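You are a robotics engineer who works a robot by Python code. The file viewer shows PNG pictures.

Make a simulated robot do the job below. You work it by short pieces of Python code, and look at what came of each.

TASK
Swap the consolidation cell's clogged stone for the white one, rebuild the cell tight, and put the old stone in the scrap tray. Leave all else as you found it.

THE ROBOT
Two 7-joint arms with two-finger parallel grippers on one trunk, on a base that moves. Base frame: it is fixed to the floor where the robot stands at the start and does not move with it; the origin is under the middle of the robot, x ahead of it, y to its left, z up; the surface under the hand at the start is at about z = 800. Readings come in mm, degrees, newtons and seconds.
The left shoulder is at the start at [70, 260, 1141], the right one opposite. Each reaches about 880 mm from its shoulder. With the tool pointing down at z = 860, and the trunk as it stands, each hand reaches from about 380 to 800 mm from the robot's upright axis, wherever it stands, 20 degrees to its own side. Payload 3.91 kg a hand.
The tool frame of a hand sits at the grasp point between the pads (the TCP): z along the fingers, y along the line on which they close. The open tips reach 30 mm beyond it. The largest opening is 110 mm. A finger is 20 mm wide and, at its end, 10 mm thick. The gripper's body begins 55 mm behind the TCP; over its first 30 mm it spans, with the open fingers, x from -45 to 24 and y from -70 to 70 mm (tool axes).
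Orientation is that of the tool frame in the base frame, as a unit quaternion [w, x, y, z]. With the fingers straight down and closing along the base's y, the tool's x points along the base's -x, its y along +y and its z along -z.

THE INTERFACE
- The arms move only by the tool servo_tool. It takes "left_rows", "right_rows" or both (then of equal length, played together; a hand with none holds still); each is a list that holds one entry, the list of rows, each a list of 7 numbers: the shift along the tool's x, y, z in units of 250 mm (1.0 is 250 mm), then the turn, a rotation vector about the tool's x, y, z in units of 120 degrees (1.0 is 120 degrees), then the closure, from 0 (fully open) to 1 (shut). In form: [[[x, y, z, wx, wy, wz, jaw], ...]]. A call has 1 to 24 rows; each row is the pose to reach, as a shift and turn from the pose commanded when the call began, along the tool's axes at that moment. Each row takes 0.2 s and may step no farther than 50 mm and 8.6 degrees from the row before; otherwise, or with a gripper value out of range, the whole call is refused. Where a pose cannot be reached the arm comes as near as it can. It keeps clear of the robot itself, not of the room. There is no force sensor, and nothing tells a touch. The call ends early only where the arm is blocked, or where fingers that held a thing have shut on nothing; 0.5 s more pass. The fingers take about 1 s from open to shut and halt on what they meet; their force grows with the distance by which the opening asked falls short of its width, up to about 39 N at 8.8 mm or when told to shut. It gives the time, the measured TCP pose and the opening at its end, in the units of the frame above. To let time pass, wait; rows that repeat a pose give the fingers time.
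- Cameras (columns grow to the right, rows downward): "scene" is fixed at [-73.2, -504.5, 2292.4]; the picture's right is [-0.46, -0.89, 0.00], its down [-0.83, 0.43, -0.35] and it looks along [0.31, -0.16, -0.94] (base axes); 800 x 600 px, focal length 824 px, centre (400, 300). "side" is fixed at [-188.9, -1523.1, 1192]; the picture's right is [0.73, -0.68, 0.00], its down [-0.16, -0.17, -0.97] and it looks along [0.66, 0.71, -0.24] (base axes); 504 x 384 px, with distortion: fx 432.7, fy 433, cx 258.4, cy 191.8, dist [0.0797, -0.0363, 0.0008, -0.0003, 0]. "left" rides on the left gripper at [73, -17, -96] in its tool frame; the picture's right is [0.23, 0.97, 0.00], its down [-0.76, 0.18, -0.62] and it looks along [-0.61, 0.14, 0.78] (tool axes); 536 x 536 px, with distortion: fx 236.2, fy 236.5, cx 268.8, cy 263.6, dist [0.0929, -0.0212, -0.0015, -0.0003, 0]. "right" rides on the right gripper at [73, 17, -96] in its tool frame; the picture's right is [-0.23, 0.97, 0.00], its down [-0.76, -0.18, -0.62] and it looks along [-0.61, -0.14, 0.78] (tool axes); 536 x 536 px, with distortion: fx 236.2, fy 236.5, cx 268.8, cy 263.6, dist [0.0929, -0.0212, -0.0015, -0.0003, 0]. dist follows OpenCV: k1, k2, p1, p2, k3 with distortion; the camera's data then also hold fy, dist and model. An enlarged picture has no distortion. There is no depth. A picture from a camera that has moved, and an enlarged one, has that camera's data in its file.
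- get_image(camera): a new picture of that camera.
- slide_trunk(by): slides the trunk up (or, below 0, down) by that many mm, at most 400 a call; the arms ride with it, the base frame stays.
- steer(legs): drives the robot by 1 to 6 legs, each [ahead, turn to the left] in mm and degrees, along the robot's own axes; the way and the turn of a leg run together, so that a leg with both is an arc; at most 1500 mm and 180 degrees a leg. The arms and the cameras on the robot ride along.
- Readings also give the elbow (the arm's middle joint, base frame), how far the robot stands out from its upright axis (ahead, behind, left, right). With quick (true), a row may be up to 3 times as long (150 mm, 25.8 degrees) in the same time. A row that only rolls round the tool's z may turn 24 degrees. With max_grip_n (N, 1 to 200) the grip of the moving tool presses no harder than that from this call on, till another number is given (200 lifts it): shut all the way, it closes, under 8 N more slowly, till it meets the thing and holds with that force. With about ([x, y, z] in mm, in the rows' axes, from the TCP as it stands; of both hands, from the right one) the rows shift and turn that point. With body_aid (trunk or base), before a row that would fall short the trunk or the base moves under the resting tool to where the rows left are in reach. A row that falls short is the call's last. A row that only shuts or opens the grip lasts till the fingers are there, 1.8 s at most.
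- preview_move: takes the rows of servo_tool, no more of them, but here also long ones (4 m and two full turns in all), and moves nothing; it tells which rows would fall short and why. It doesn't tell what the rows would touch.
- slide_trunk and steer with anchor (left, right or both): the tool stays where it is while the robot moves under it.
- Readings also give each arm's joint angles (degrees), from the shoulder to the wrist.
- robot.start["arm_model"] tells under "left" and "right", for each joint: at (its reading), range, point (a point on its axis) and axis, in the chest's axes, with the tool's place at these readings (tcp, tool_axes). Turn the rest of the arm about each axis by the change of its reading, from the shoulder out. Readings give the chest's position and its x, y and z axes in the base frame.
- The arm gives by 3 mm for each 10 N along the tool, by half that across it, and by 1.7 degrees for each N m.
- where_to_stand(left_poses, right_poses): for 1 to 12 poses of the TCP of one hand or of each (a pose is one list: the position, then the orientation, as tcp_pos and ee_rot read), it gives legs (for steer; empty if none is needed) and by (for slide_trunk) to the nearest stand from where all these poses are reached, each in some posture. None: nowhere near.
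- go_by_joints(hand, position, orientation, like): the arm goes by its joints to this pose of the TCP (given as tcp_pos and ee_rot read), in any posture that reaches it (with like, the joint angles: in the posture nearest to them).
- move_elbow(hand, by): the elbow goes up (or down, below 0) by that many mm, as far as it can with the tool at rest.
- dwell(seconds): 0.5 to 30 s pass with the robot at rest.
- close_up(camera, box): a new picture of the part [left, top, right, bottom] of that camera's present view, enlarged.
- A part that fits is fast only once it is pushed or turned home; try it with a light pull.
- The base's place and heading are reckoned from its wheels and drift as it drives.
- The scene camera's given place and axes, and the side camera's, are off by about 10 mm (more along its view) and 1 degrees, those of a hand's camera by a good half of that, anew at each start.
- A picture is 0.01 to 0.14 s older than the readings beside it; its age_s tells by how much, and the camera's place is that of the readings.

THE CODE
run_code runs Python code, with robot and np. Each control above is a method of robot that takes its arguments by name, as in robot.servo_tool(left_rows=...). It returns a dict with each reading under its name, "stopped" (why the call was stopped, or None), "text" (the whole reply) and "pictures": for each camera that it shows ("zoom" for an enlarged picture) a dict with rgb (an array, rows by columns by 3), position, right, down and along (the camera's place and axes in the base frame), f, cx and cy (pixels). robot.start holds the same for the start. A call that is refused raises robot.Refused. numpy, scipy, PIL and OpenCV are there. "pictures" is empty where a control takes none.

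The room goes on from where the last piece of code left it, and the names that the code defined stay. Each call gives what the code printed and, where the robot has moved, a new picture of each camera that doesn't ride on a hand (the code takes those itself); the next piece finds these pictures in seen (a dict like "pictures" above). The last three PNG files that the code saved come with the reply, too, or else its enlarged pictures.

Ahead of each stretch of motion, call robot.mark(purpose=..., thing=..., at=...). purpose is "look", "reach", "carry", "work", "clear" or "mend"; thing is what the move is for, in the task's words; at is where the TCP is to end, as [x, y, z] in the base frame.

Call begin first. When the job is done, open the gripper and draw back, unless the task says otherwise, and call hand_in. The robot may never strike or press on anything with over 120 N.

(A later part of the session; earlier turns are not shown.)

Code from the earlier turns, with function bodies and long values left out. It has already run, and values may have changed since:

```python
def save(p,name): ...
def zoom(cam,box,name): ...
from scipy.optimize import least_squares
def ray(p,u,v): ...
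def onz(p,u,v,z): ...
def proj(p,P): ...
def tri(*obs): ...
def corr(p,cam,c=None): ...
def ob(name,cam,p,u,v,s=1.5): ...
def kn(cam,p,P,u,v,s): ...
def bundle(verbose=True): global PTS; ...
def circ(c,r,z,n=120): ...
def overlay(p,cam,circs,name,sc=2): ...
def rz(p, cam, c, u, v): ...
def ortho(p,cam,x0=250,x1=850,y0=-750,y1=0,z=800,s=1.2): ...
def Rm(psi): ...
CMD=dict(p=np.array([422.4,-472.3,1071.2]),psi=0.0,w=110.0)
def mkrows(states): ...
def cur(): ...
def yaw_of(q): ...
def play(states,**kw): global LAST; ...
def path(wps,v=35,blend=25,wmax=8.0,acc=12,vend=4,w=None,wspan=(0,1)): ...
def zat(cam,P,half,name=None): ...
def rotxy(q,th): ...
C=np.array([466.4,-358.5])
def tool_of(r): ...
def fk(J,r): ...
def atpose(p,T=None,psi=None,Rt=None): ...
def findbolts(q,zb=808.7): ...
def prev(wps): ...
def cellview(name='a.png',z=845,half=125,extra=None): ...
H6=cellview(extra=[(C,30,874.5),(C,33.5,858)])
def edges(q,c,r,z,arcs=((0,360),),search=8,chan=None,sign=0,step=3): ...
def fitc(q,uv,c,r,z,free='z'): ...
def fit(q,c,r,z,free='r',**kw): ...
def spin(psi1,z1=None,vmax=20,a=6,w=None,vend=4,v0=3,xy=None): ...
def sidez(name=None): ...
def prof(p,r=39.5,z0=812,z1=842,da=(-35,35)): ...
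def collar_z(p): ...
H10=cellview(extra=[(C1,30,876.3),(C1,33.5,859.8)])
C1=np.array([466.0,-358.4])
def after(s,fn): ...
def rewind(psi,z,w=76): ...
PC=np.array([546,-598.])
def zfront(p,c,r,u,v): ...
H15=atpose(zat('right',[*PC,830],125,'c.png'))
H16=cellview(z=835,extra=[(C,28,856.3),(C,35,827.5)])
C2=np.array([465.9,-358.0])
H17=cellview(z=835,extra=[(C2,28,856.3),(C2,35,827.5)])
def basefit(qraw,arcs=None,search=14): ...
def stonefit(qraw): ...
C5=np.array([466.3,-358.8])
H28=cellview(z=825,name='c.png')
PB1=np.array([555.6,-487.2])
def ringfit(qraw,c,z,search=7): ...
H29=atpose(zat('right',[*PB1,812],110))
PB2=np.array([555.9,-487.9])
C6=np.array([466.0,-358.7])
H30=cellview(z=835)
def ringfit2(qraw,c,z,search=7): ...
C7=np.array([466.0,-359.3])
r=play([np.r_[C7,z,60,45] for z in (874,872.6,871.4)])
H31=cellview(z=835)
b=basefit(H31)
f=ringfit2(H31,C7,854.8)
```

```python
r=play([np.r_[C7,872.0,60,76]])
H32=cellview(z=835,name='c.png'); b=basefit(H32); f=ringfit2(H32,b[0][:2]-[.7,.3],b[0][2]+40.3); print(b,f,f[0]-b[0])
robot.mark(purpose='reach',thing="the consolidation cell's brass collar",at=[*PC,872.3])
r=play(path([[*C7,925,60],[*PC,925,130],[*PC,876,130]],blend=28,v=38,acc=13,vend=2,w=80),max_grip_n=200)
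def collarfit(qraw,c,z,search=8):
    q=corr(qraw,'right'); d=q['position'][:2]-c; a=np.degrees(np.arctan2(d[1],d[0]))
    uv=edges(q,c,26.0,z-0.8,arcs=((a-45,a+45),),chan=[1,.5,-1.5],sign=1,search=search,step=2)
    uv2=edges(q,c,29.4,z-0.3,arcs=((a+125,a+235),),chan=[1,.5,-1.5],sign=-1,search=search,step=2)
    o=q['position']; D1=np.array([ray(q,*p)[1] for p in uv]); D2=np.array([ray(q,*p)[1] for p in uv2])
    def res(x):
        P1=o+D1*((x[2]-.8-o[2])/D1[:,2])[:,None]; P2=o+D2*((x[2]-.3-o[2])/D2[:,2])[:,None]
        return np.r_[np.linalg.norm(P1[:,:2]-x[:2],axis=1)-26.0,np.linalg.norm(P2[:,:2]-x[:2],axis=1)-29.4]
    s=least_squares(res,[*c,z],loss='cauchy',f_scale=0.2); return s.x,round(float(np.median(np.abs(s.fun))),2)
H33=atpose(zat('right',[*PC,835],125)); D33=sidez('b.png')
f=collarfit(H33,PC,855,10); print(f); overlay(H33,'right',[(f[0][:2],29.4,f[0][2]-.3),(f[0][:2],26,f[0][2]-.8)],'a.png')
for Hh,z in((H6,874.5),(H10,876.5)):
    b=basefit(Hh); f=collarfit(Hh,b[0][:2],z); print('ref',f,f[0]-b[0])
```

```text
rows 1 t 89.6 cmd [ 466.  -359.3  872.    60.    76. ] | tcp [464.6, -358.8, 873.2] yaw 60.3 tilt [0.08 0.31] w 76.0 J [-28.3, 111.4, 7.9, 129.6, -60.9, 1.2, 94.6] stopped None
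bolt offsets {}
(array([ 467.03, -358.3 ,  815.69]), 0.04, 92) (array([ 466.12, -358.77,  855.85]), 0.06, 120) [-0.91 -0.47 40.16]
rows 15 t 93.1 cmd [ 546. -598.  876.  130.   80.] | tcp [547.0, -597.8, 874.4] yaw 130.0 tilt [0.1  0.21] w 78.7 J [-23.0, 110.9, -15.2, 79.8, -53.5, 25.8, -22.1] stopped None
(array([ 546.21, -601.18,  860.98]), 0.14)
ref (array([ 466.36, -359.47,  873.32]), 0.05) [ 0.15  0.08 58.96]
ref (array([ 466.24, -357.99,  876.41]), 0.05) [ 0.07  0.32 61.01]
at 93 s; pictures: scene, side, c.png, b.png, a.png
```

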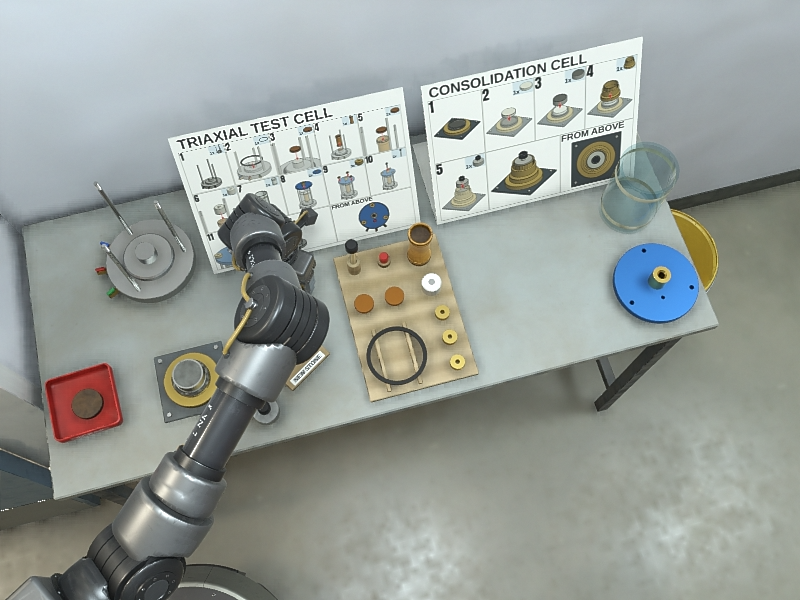

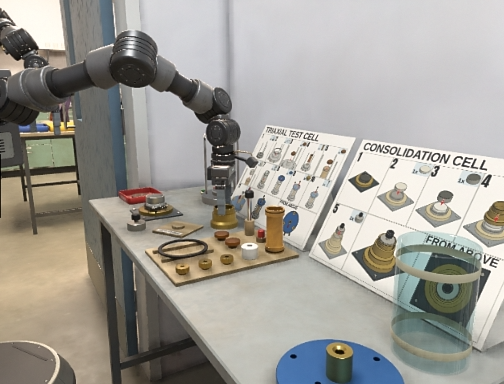

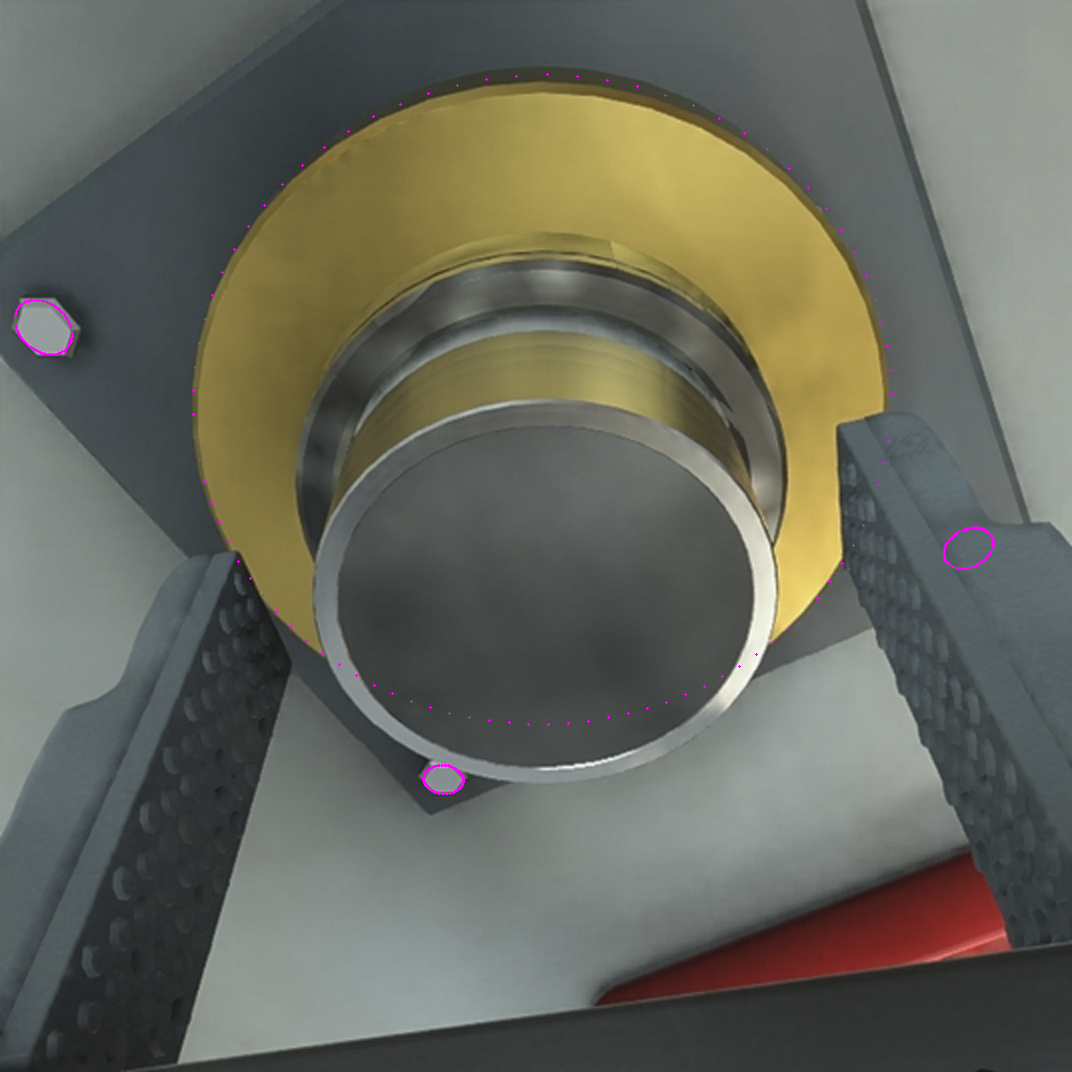

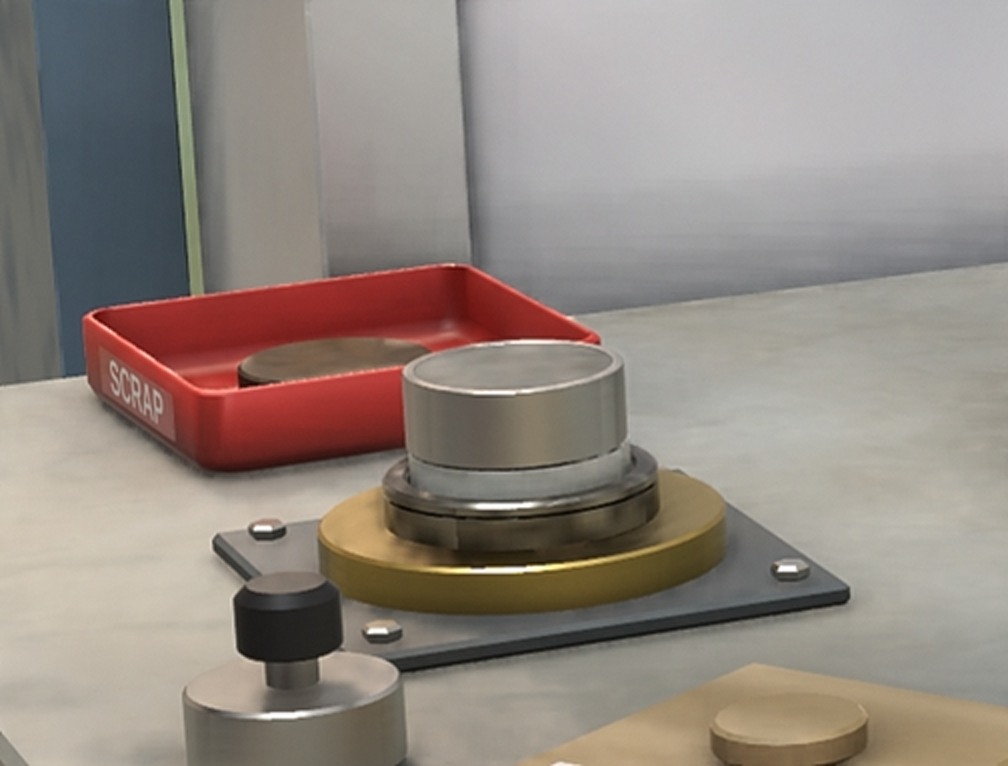

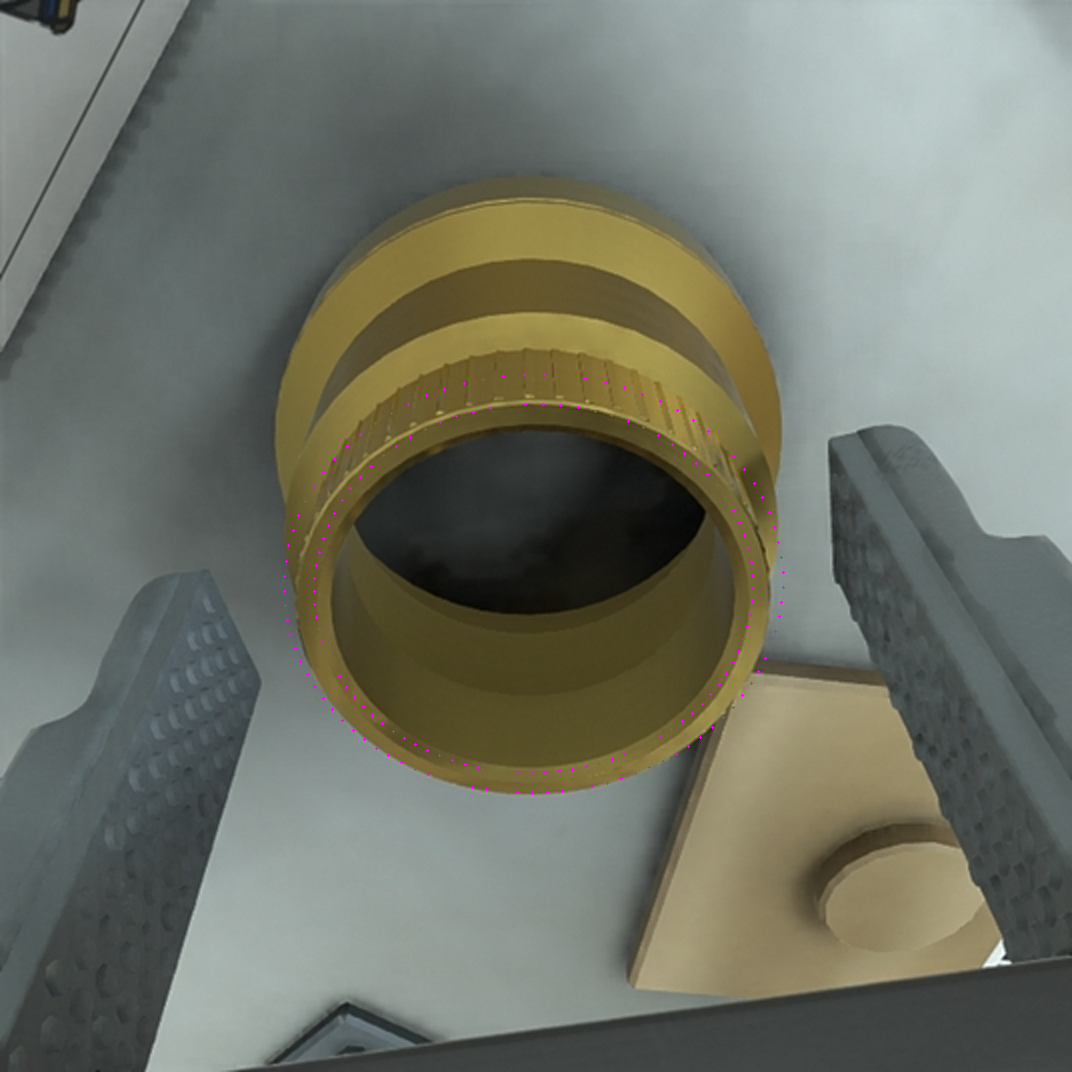

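```python
f=collarfit(H33,PC,855,20); f=collarfit(H33,f[0][:2],f[0][2],6); print(f); overlay(H33,'right',[(f[0][:2],29.4,f[0][2]-.3),(f[0][:2],26,f[0][2]-.8)],'a.png')
f15=collarfit(H15,PC,855,20); print(collarfit(H15,f15[0][:2],f15[0][2],6))
S33=zat('scene',[*C,835],60,'b.png'); q=corr(S33,'scene'); print(fit(q,C,51.5,816,chan=[1,.5,-1.5],sign=-1,arcs=((-60,120),)),fit(q,C,27.7,856,chan=[1,1,1],sign=-1,search=6))
```

```text
(array([ 543.64, -596.36,  855.57]), 0.04)
(array([ 545.91, -596.29,  853.48]), 0.05)
(array([ 466.8 , -358.6 ,   51.85]), 0.04, 60) (array([ 466.15, -359.61,   27.68]), 0.07, 120)
at 93 s; pictures: a.png, b.png
```

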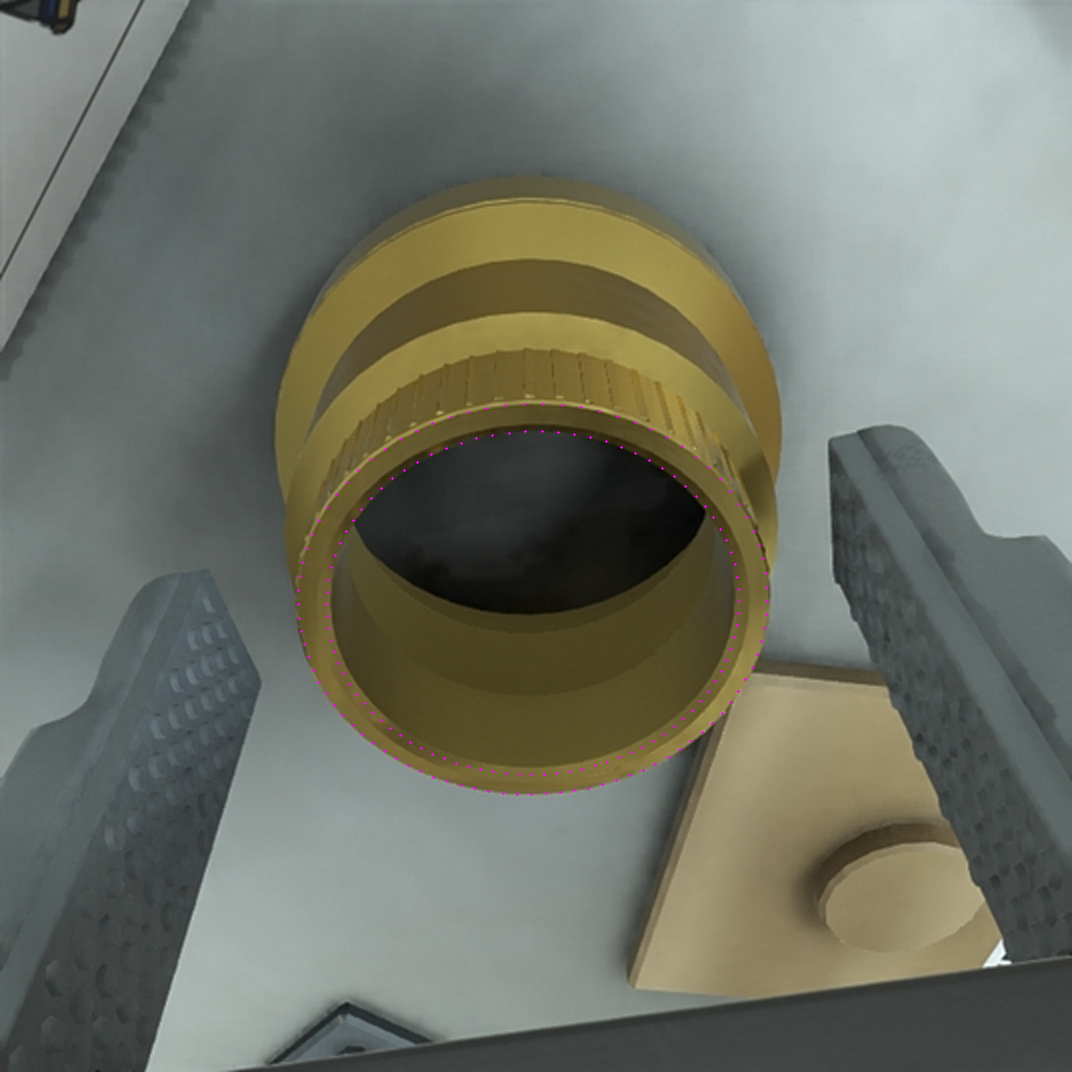

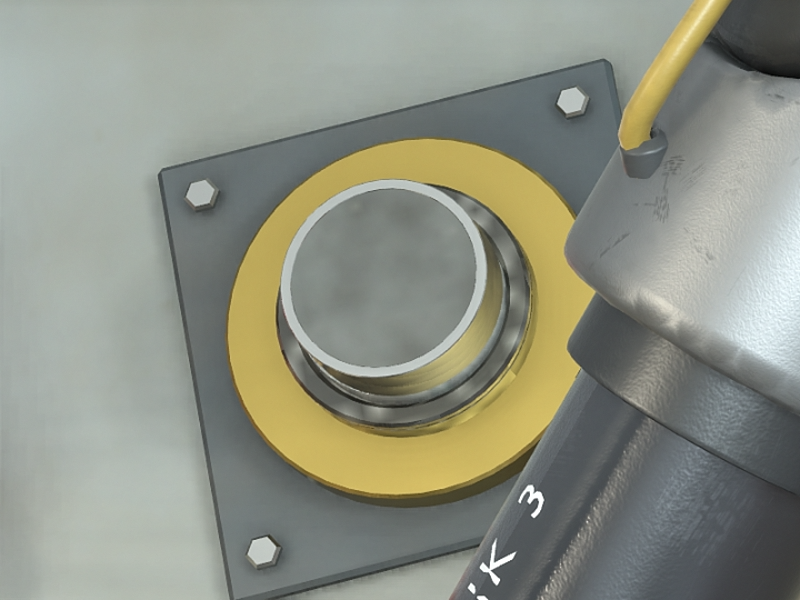

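```python
PC1=np.array([544.1,-596.4])
r=play([np.r_[PC1,873.2,130,70],np.r_[PC1,873.0,130,45]])
assert 57<r['right_gripper_width']<60
H34=atpose(zat('right',[*PC,835],125)); f=collarfit(H34,PC1,855,16); f=collarfit(H34,f[0][:2],f[0][2],6); print('in hand',f[0]-CMD['p'],f[1])
C8=np.array([465.8,-358.8])
t=prev([[*PC1,950,150],[*C8,955,230],[*C8,900,230]]); print(t); assert 'every row' in t
robot.mark(purpose='carry',thing="the consolidation cell's brass collar",at=[*C1,898])
r=play(path([[*PC1,930,130],[*C8,968,230],[*C8,937,230]],blend=22,v=34,acc=11,vend=2))
H35=cellview(z=860,half=135); D35=sidez('b.png'); b=basefit(H35); f=collarfit(H35,C8,918.5,16); f=collarfit(H35,f[0][:2],f[0][2],6); print(b,f,f[0]-b[0])
```

```text
rows 2 t 93.7 cmd [ 544.1 -596.4  873.   130.    45. ] | tcp [543.8, -595.8, 872.5] yaw 130.0 tilt [0.1  0.21] w 57.5 J [-22.3, 110.6, -15.7, 80.5, -53.5, 25.1, -21.9] stopped None
in hand [ -0.05   0.33 -17.84] 0.04
every row is in reach
rows 19 t 98.0 cmd [ 465.8 -358.8  937.   230.    45. ] | tcp [465.2, -356.4, 938.1] yaw -129.4 tilt [0.01 0.26] w 57.5 J [-15.6, 128.1, -7.9, 131.5, -46.6, 11.7, -73.5] stopped None
bolt offsets {'Bnl': array([-0.64, -0.06]), 'Bnr': array([3. , 1.2]), 'Bfr': array([-1.73, -0.58])}
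(array([ 465.35, -359.21,  814.09]), 0.04, 93) (array([ 465.61, -358.86,  919.41]), 0.04) [  0.26   0.35 105.32]
at 98 s; pictures: scene, side, a.png, b.png
```

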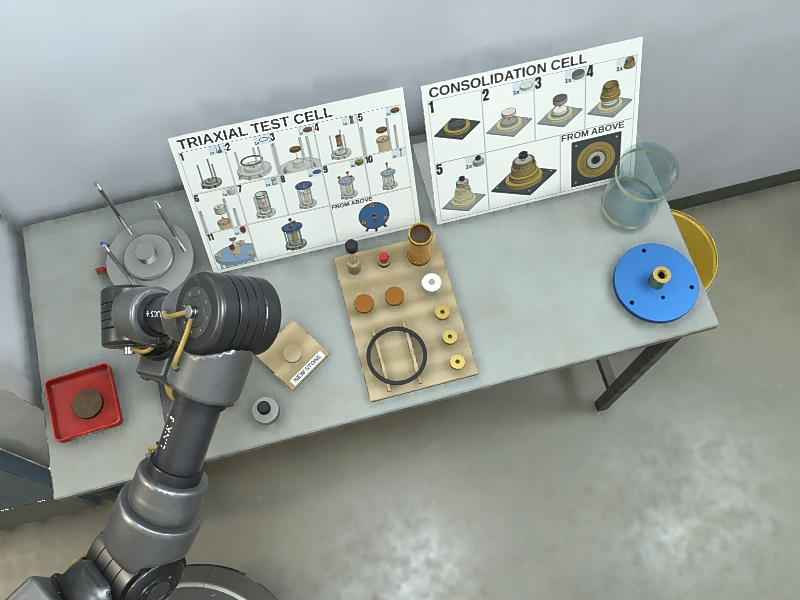

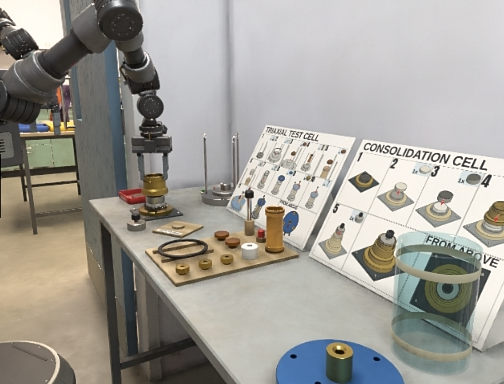

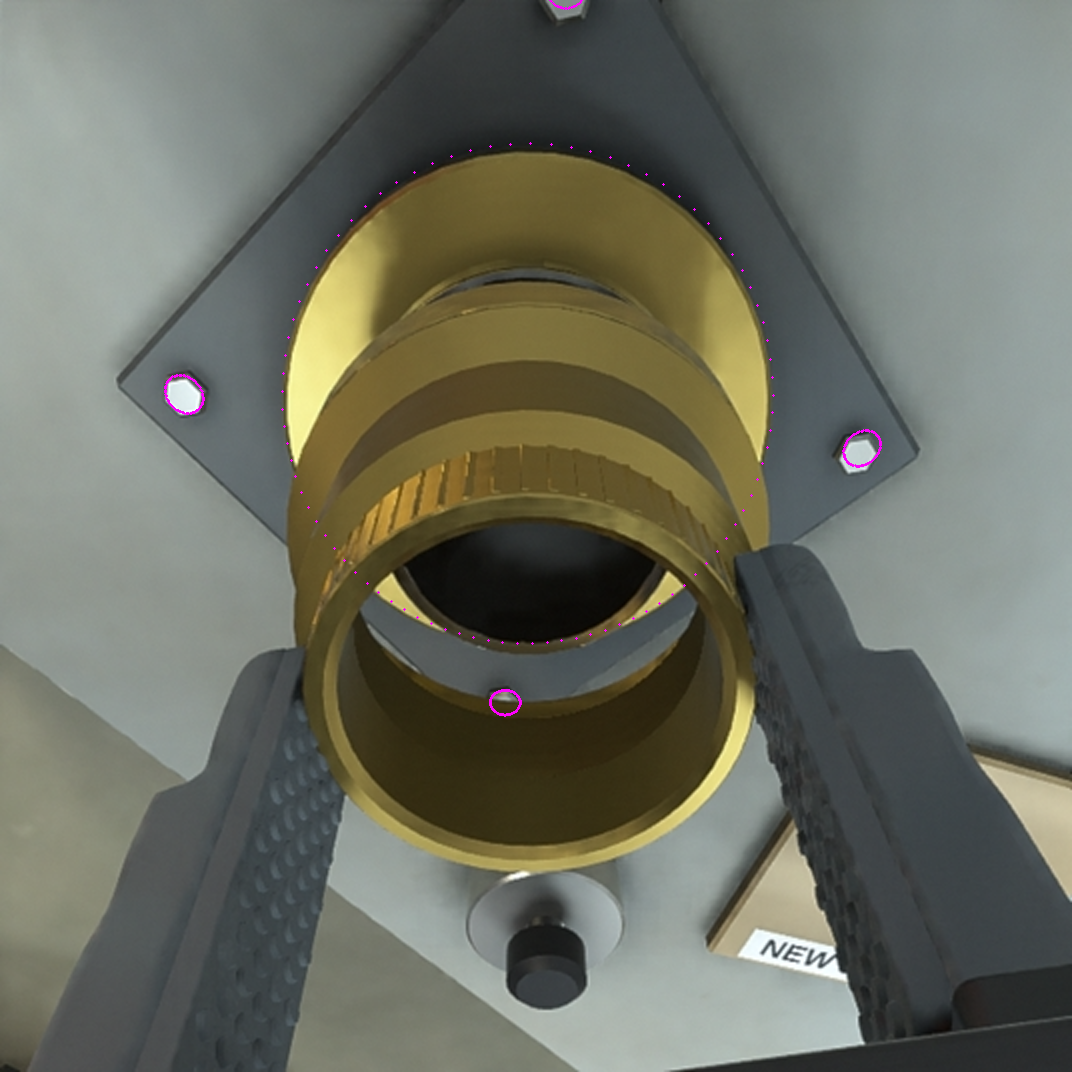

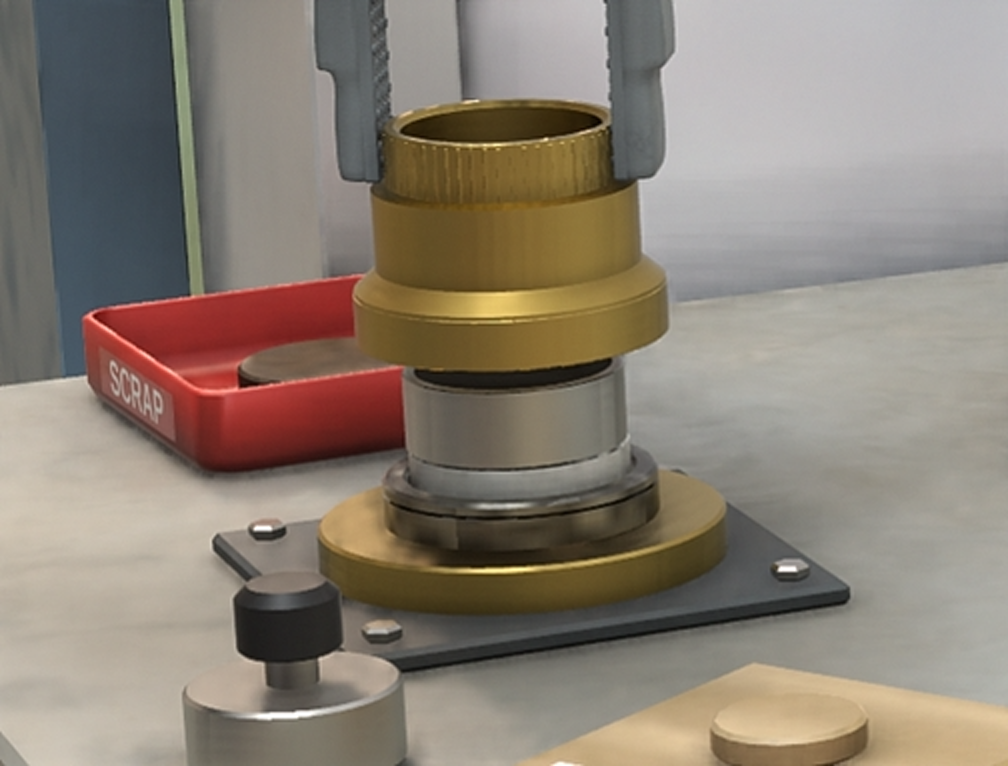

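```python
C9=np.array([465.5,-359.2])
r=play([np.r_[C9,z,230,45] for z in (933,926,920,915,910,905,901,898.5,897.0)])
def collarchk(name='a.png'):
    H=cellview(name=name); b=basefit(H); f=collarfit(H,CMD['p'][:2],CMD['p'][2]-17.8,14); f=collarfit(H,f[0][:2],f[0][2],6); print('base',b,'collar',f,'diff',f[0]-b[0]); return H
H36=collarchk(); D36=sidez('b.png'); print(collar_z(D36))
```

```text
rows 9 t 100.1 cmd [ 465.5 -359.2  897.   230.    45. ] | tcp [465.1, -357.6, 898.4] yaw -129.4 tilt [-0.1   0.21] w 57.5 J [-22.8, 125.1, -6.4, 130.8, -45.1, 5.6, -74.0] stopped None
bolt offsets {'Bnl': array([0.52, 0.33]), 'Bfr': array([-1.12,  0.44])}
base (array([ 465.94, -358.74,  813.74]), 0.04, 93) collar (array([ 465.4 , -359.12,  879.1 ]), 0.01) diff [-0.53 -0.38 65.36]
825.9
at 100 s; pictures: scene, side, a.png, b.png
```

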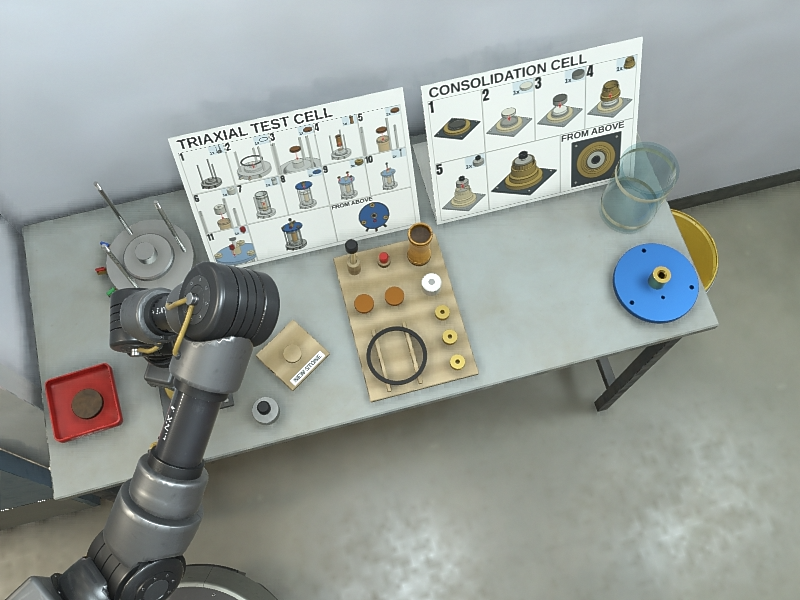

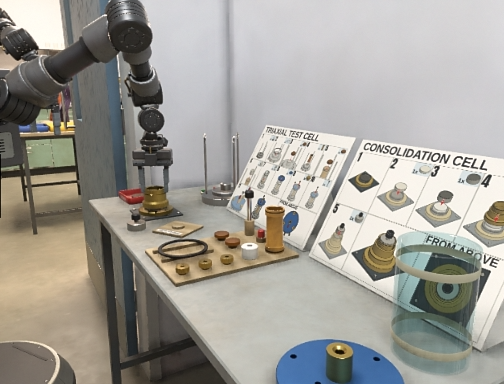

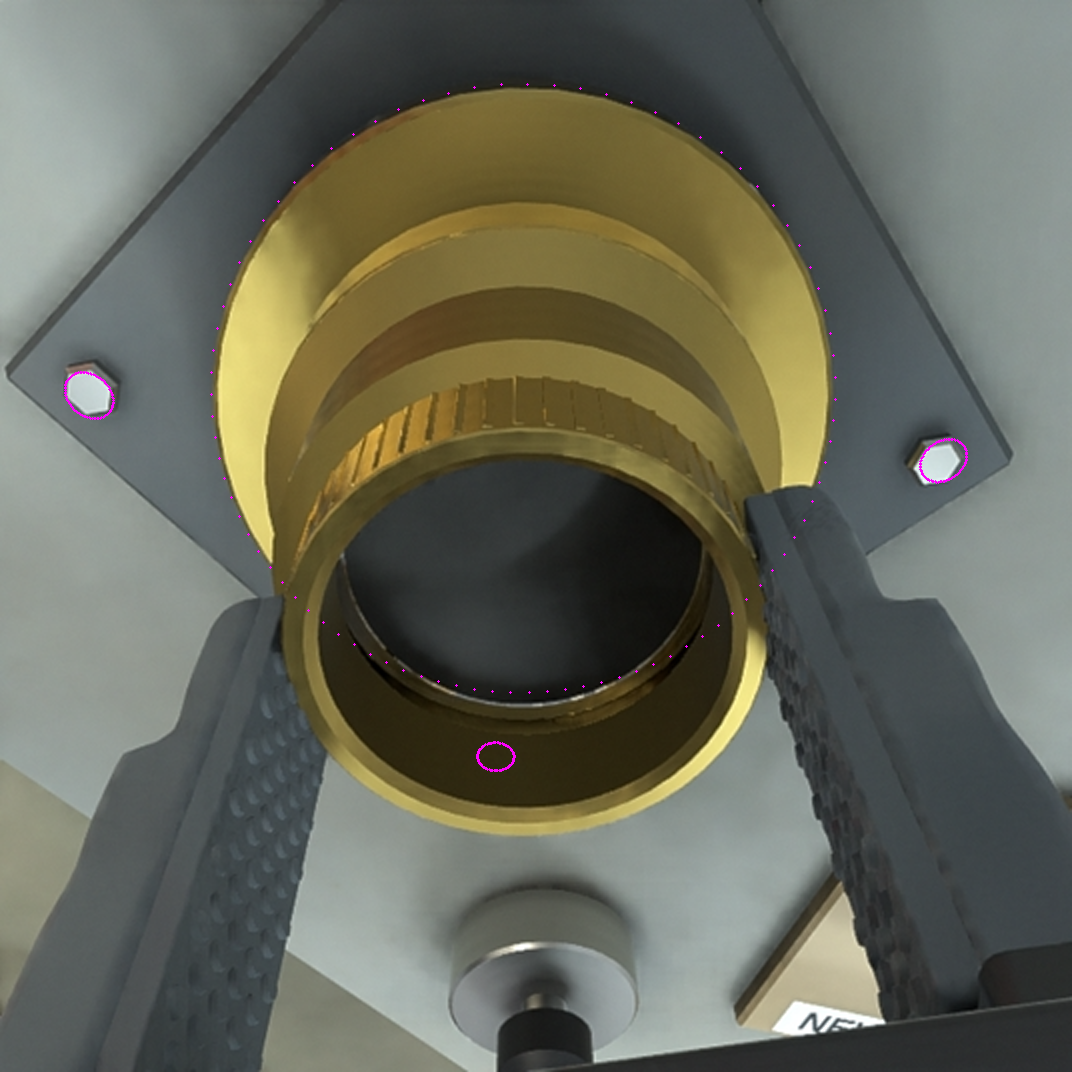

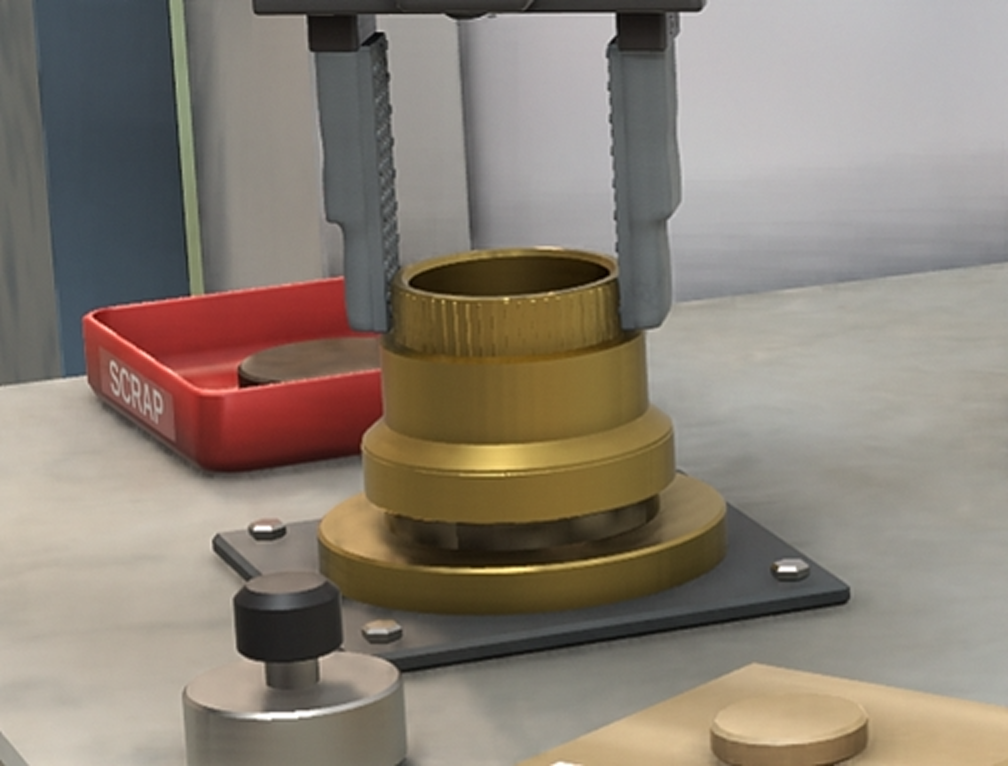

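```python
robot.mark(purpose='work',thing="the consolidation cell's brass collar",at=[*C1,892.3])
s=np.r_[C1,896.0,227,45]
r=play([s]+after(s,lambda:spin(-8,894.8,vmax=20,a=4)))
H37=collarchk(); D37=sidez('b.png'); print(collar_z(D37),'expected',825.9-2*238/360)
```

```text
rows 17 t 103.8 cmd [ 466.  -358.4  894.8   -8.    45. ] | tcp [465.9, -357.9, 898.1] yaw -8.0 tilt [ 0.21 -0.24] w 57.5 J [-23.1, 123.8, -4.9, 130.9, -47.0, 4.8, 164.7] stopped None
bolt offsets {'Bnr': array([-1.66,  1.14])}
base (array([ 465.21, -358.32,  813.51]), 0.04, 93) collar (array([ 466.07, -358.61,  876.7 ]), 0.0) diff [ 0.86 -0.29 63.19]
824.49 expected 824.5777777777778
at 104 s; pictures: scene, side, a.png, b.png
```

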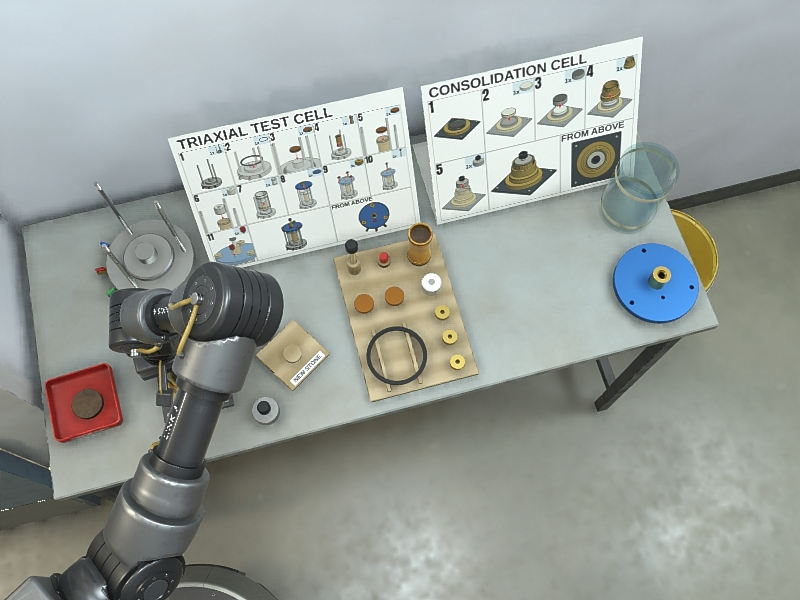

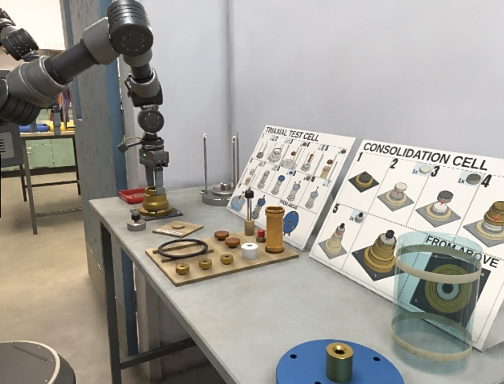

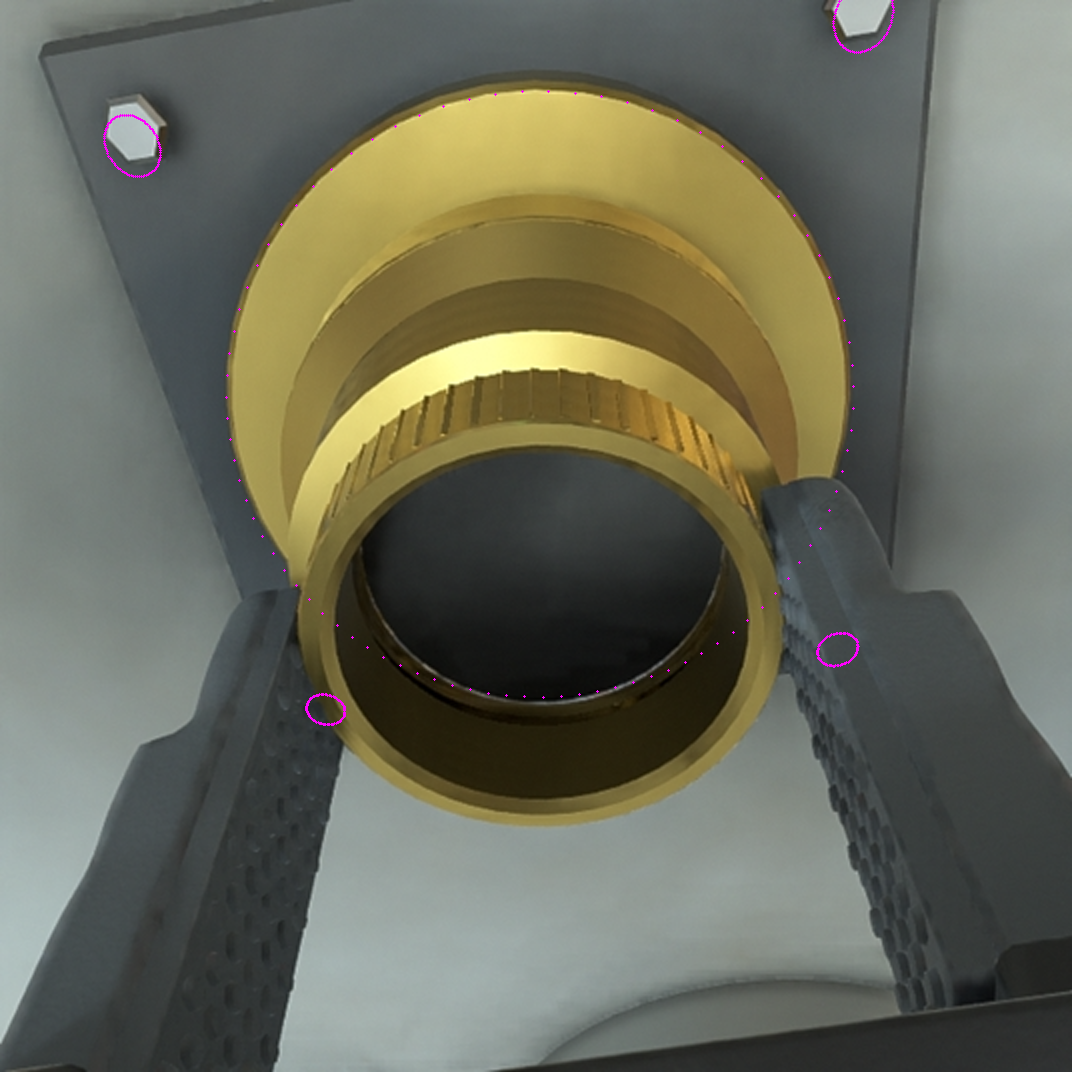

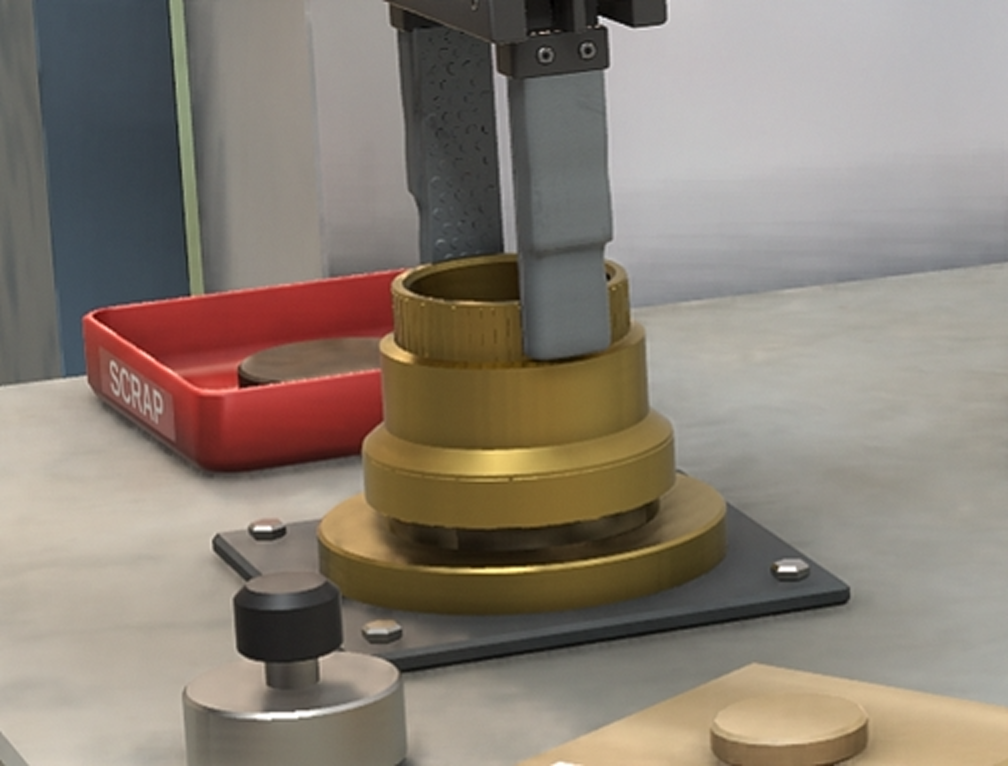

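```python
zc=824.49
for k in range(2):
    zg=zc+72.4
    st=rewind(318,zg); st.append(np.r_[st[-1][:4],45]); r=play(st)
    assert 56.5<r['right_gripper_width']<60 and not r['stopped']
    r=play(spin(-8,zg-1.81-0.5,vmax=22,a=6))
    D38=sidez('b.png'); z2=collar_z(D38); print(z2,'expected',zc-1.81)
    if abs(z2-(zc-1.81))>0.25 or r['stopped']: break
    zc=z2
H38=collarchk()
```

```text
rows 18 t 108.1 cmd [ 466.   -358.4   896.89  318.     45.  ] | tcp [465.6, -356.2, 897.1] yaw -41.9 tilt [-0.02  0.25] w 58.8 J [-22.8, 125.2, -6.6, 130.8, -44.7, 5.4, -161.7] stopped None
rows 18 t 112.1 cmd [ 466.   -358.4   894.58   -8.     45.  ] | tcp [466.0, -357.0, 896.3] yaw -8.0 tilt [0.01 0.11] w 58.8 J [-23.1, 123.1, -4.3, 130.8, -47.8, 4.9, 164.5] stopped None
822.63 expected 822.6800000000001
rows 18 t 116.9 cmd [ 466.   -358.4   895.03  318.     45.  ] | tcp [466.0, -357.1, 894.6] yaw -41.5 tilt [-0.28  0.23] w 57.5 J [-23.7, 125.6, -6.7, 130.6, -44.0, 5.3, -162.0] stopped None
rows 18 t 120.9 cmd [ 466.   -358.4   892.72   -8.     45.  ] | tcp [464.5, -356.7, 894.2] yaw -7.9 tilt [ 0.11 -0.01] w 57.5 J [-23.8, 122.6, -3.8, 130.8, -48.1, 4.4, 164.5] stopped None
820.82 expected 820.82
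bolt offsets {'Bnr': array([-0.18,  0.21])}
base (array([ 466.66, -358.71,  815.1 ]), 0.04, 93) collar (array([ 467.2 , -358.75,  875.  ]), 0.01) diff [ 0.53 -0.04 59.9 ]
at 121 s; pictures: scene, side, b.png, a.png
```

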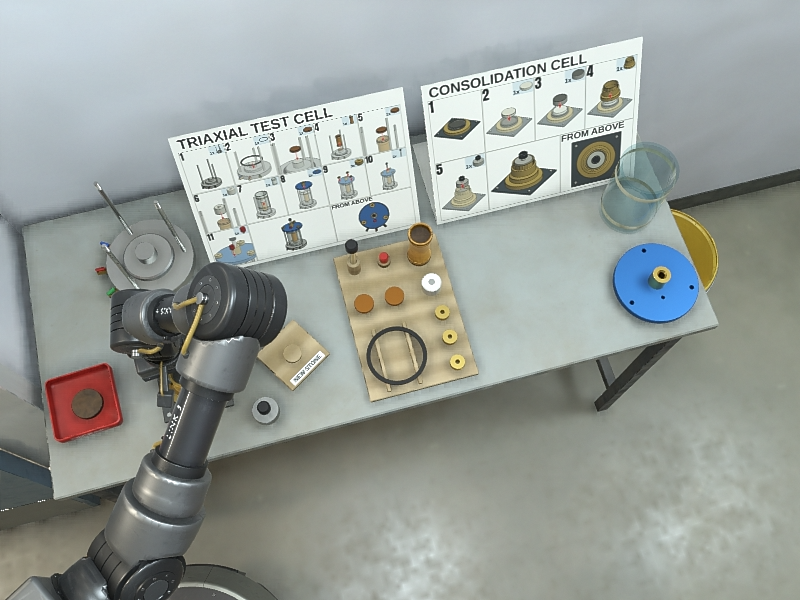

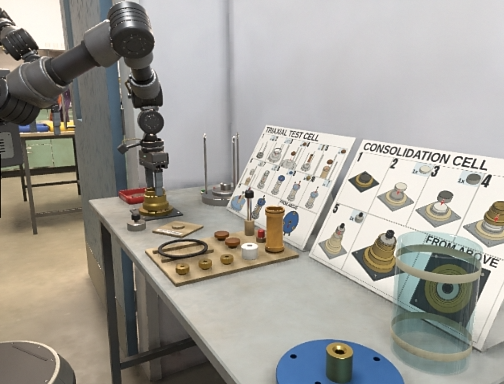

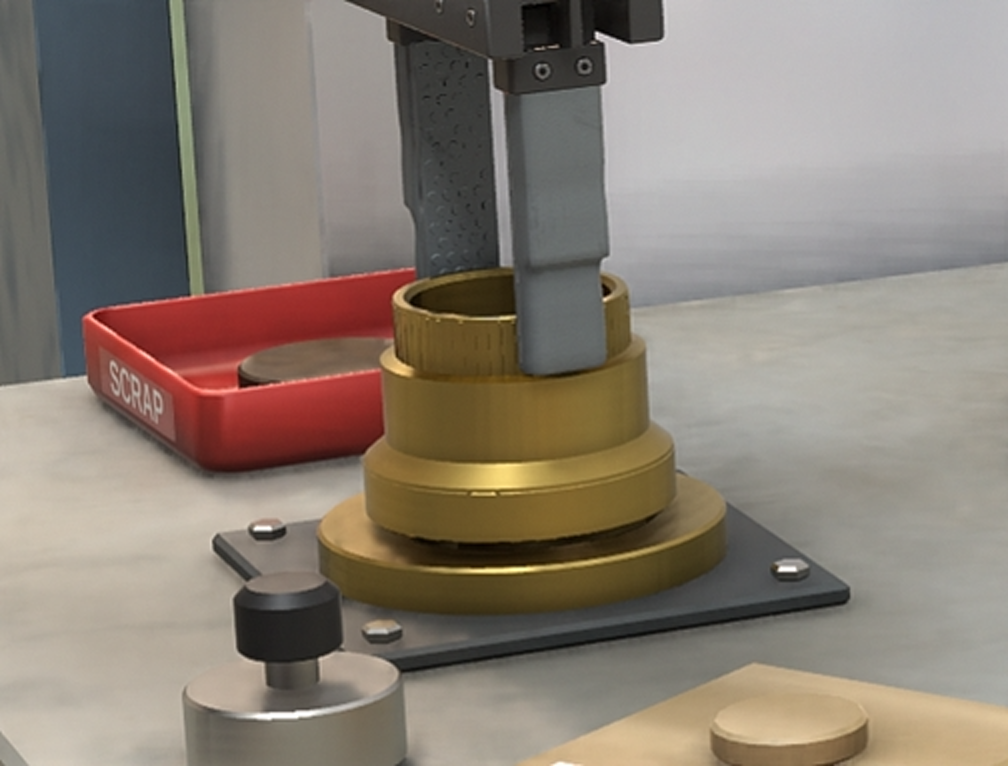

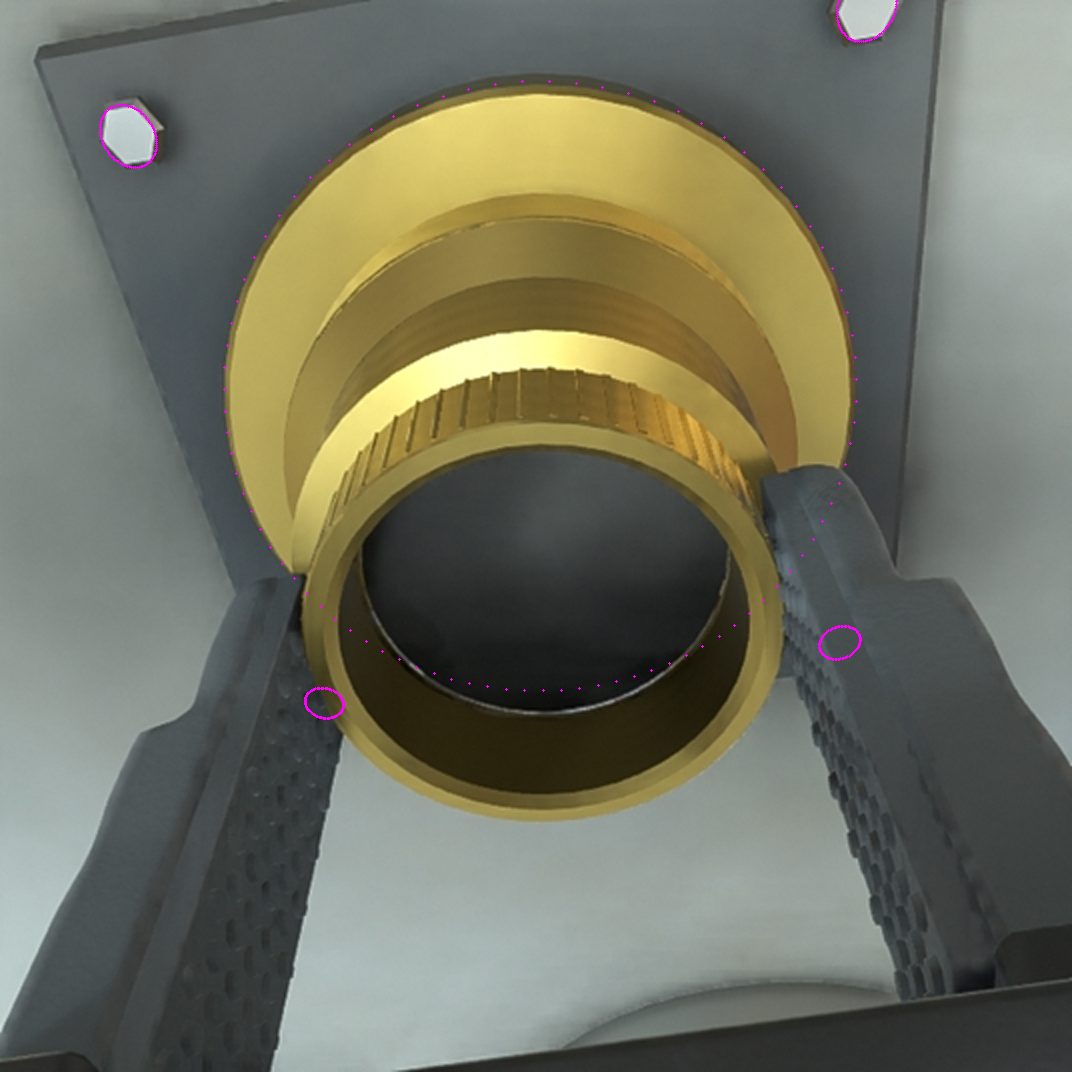

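```python
zg=893.0
st=rewind(245,zg); st.append(np.r_[st[-1][:4],45]); r=play(st)
def knurl(name=None):
    p=robot.close_up(camera='right',box=[205,125,335,255])['pictures']['zoom']
    if name: save(p,name)
    return p
K0=knurl('a.png')
r=play(spin(62,zg-1.3,vmax=20,a=4,vend=2))
K1=knurl('c.png'); D39=sidez('b.png'); print(collar_z(D39))
```

```text
rows 15 t 125.3 cmd [ 466.  -358.4  893.   245.    45. ] | tcp [465.7, -356.2, 892.7] yaw -114.5 tilt [-0.12  0.19] w 58.3 J [-23.9, 124.4, -6.1, 130.6, -45.0, 4.7, -89.2] stopped None
rows 13 t 128.4 cmd [ 466.  -358.4  891.7   62.    45. ] | tcp [466.2, -357.8, 892.0] yaw 62.8 tilt [0.1  0.06] w 58.3 J [-24.0, 123.4, -4.9, 130.8, -46.4, 4.0, 93.7] stopped None
819.83
at 128 s; pictures: scene, side, a.png, c.png, b.png
```

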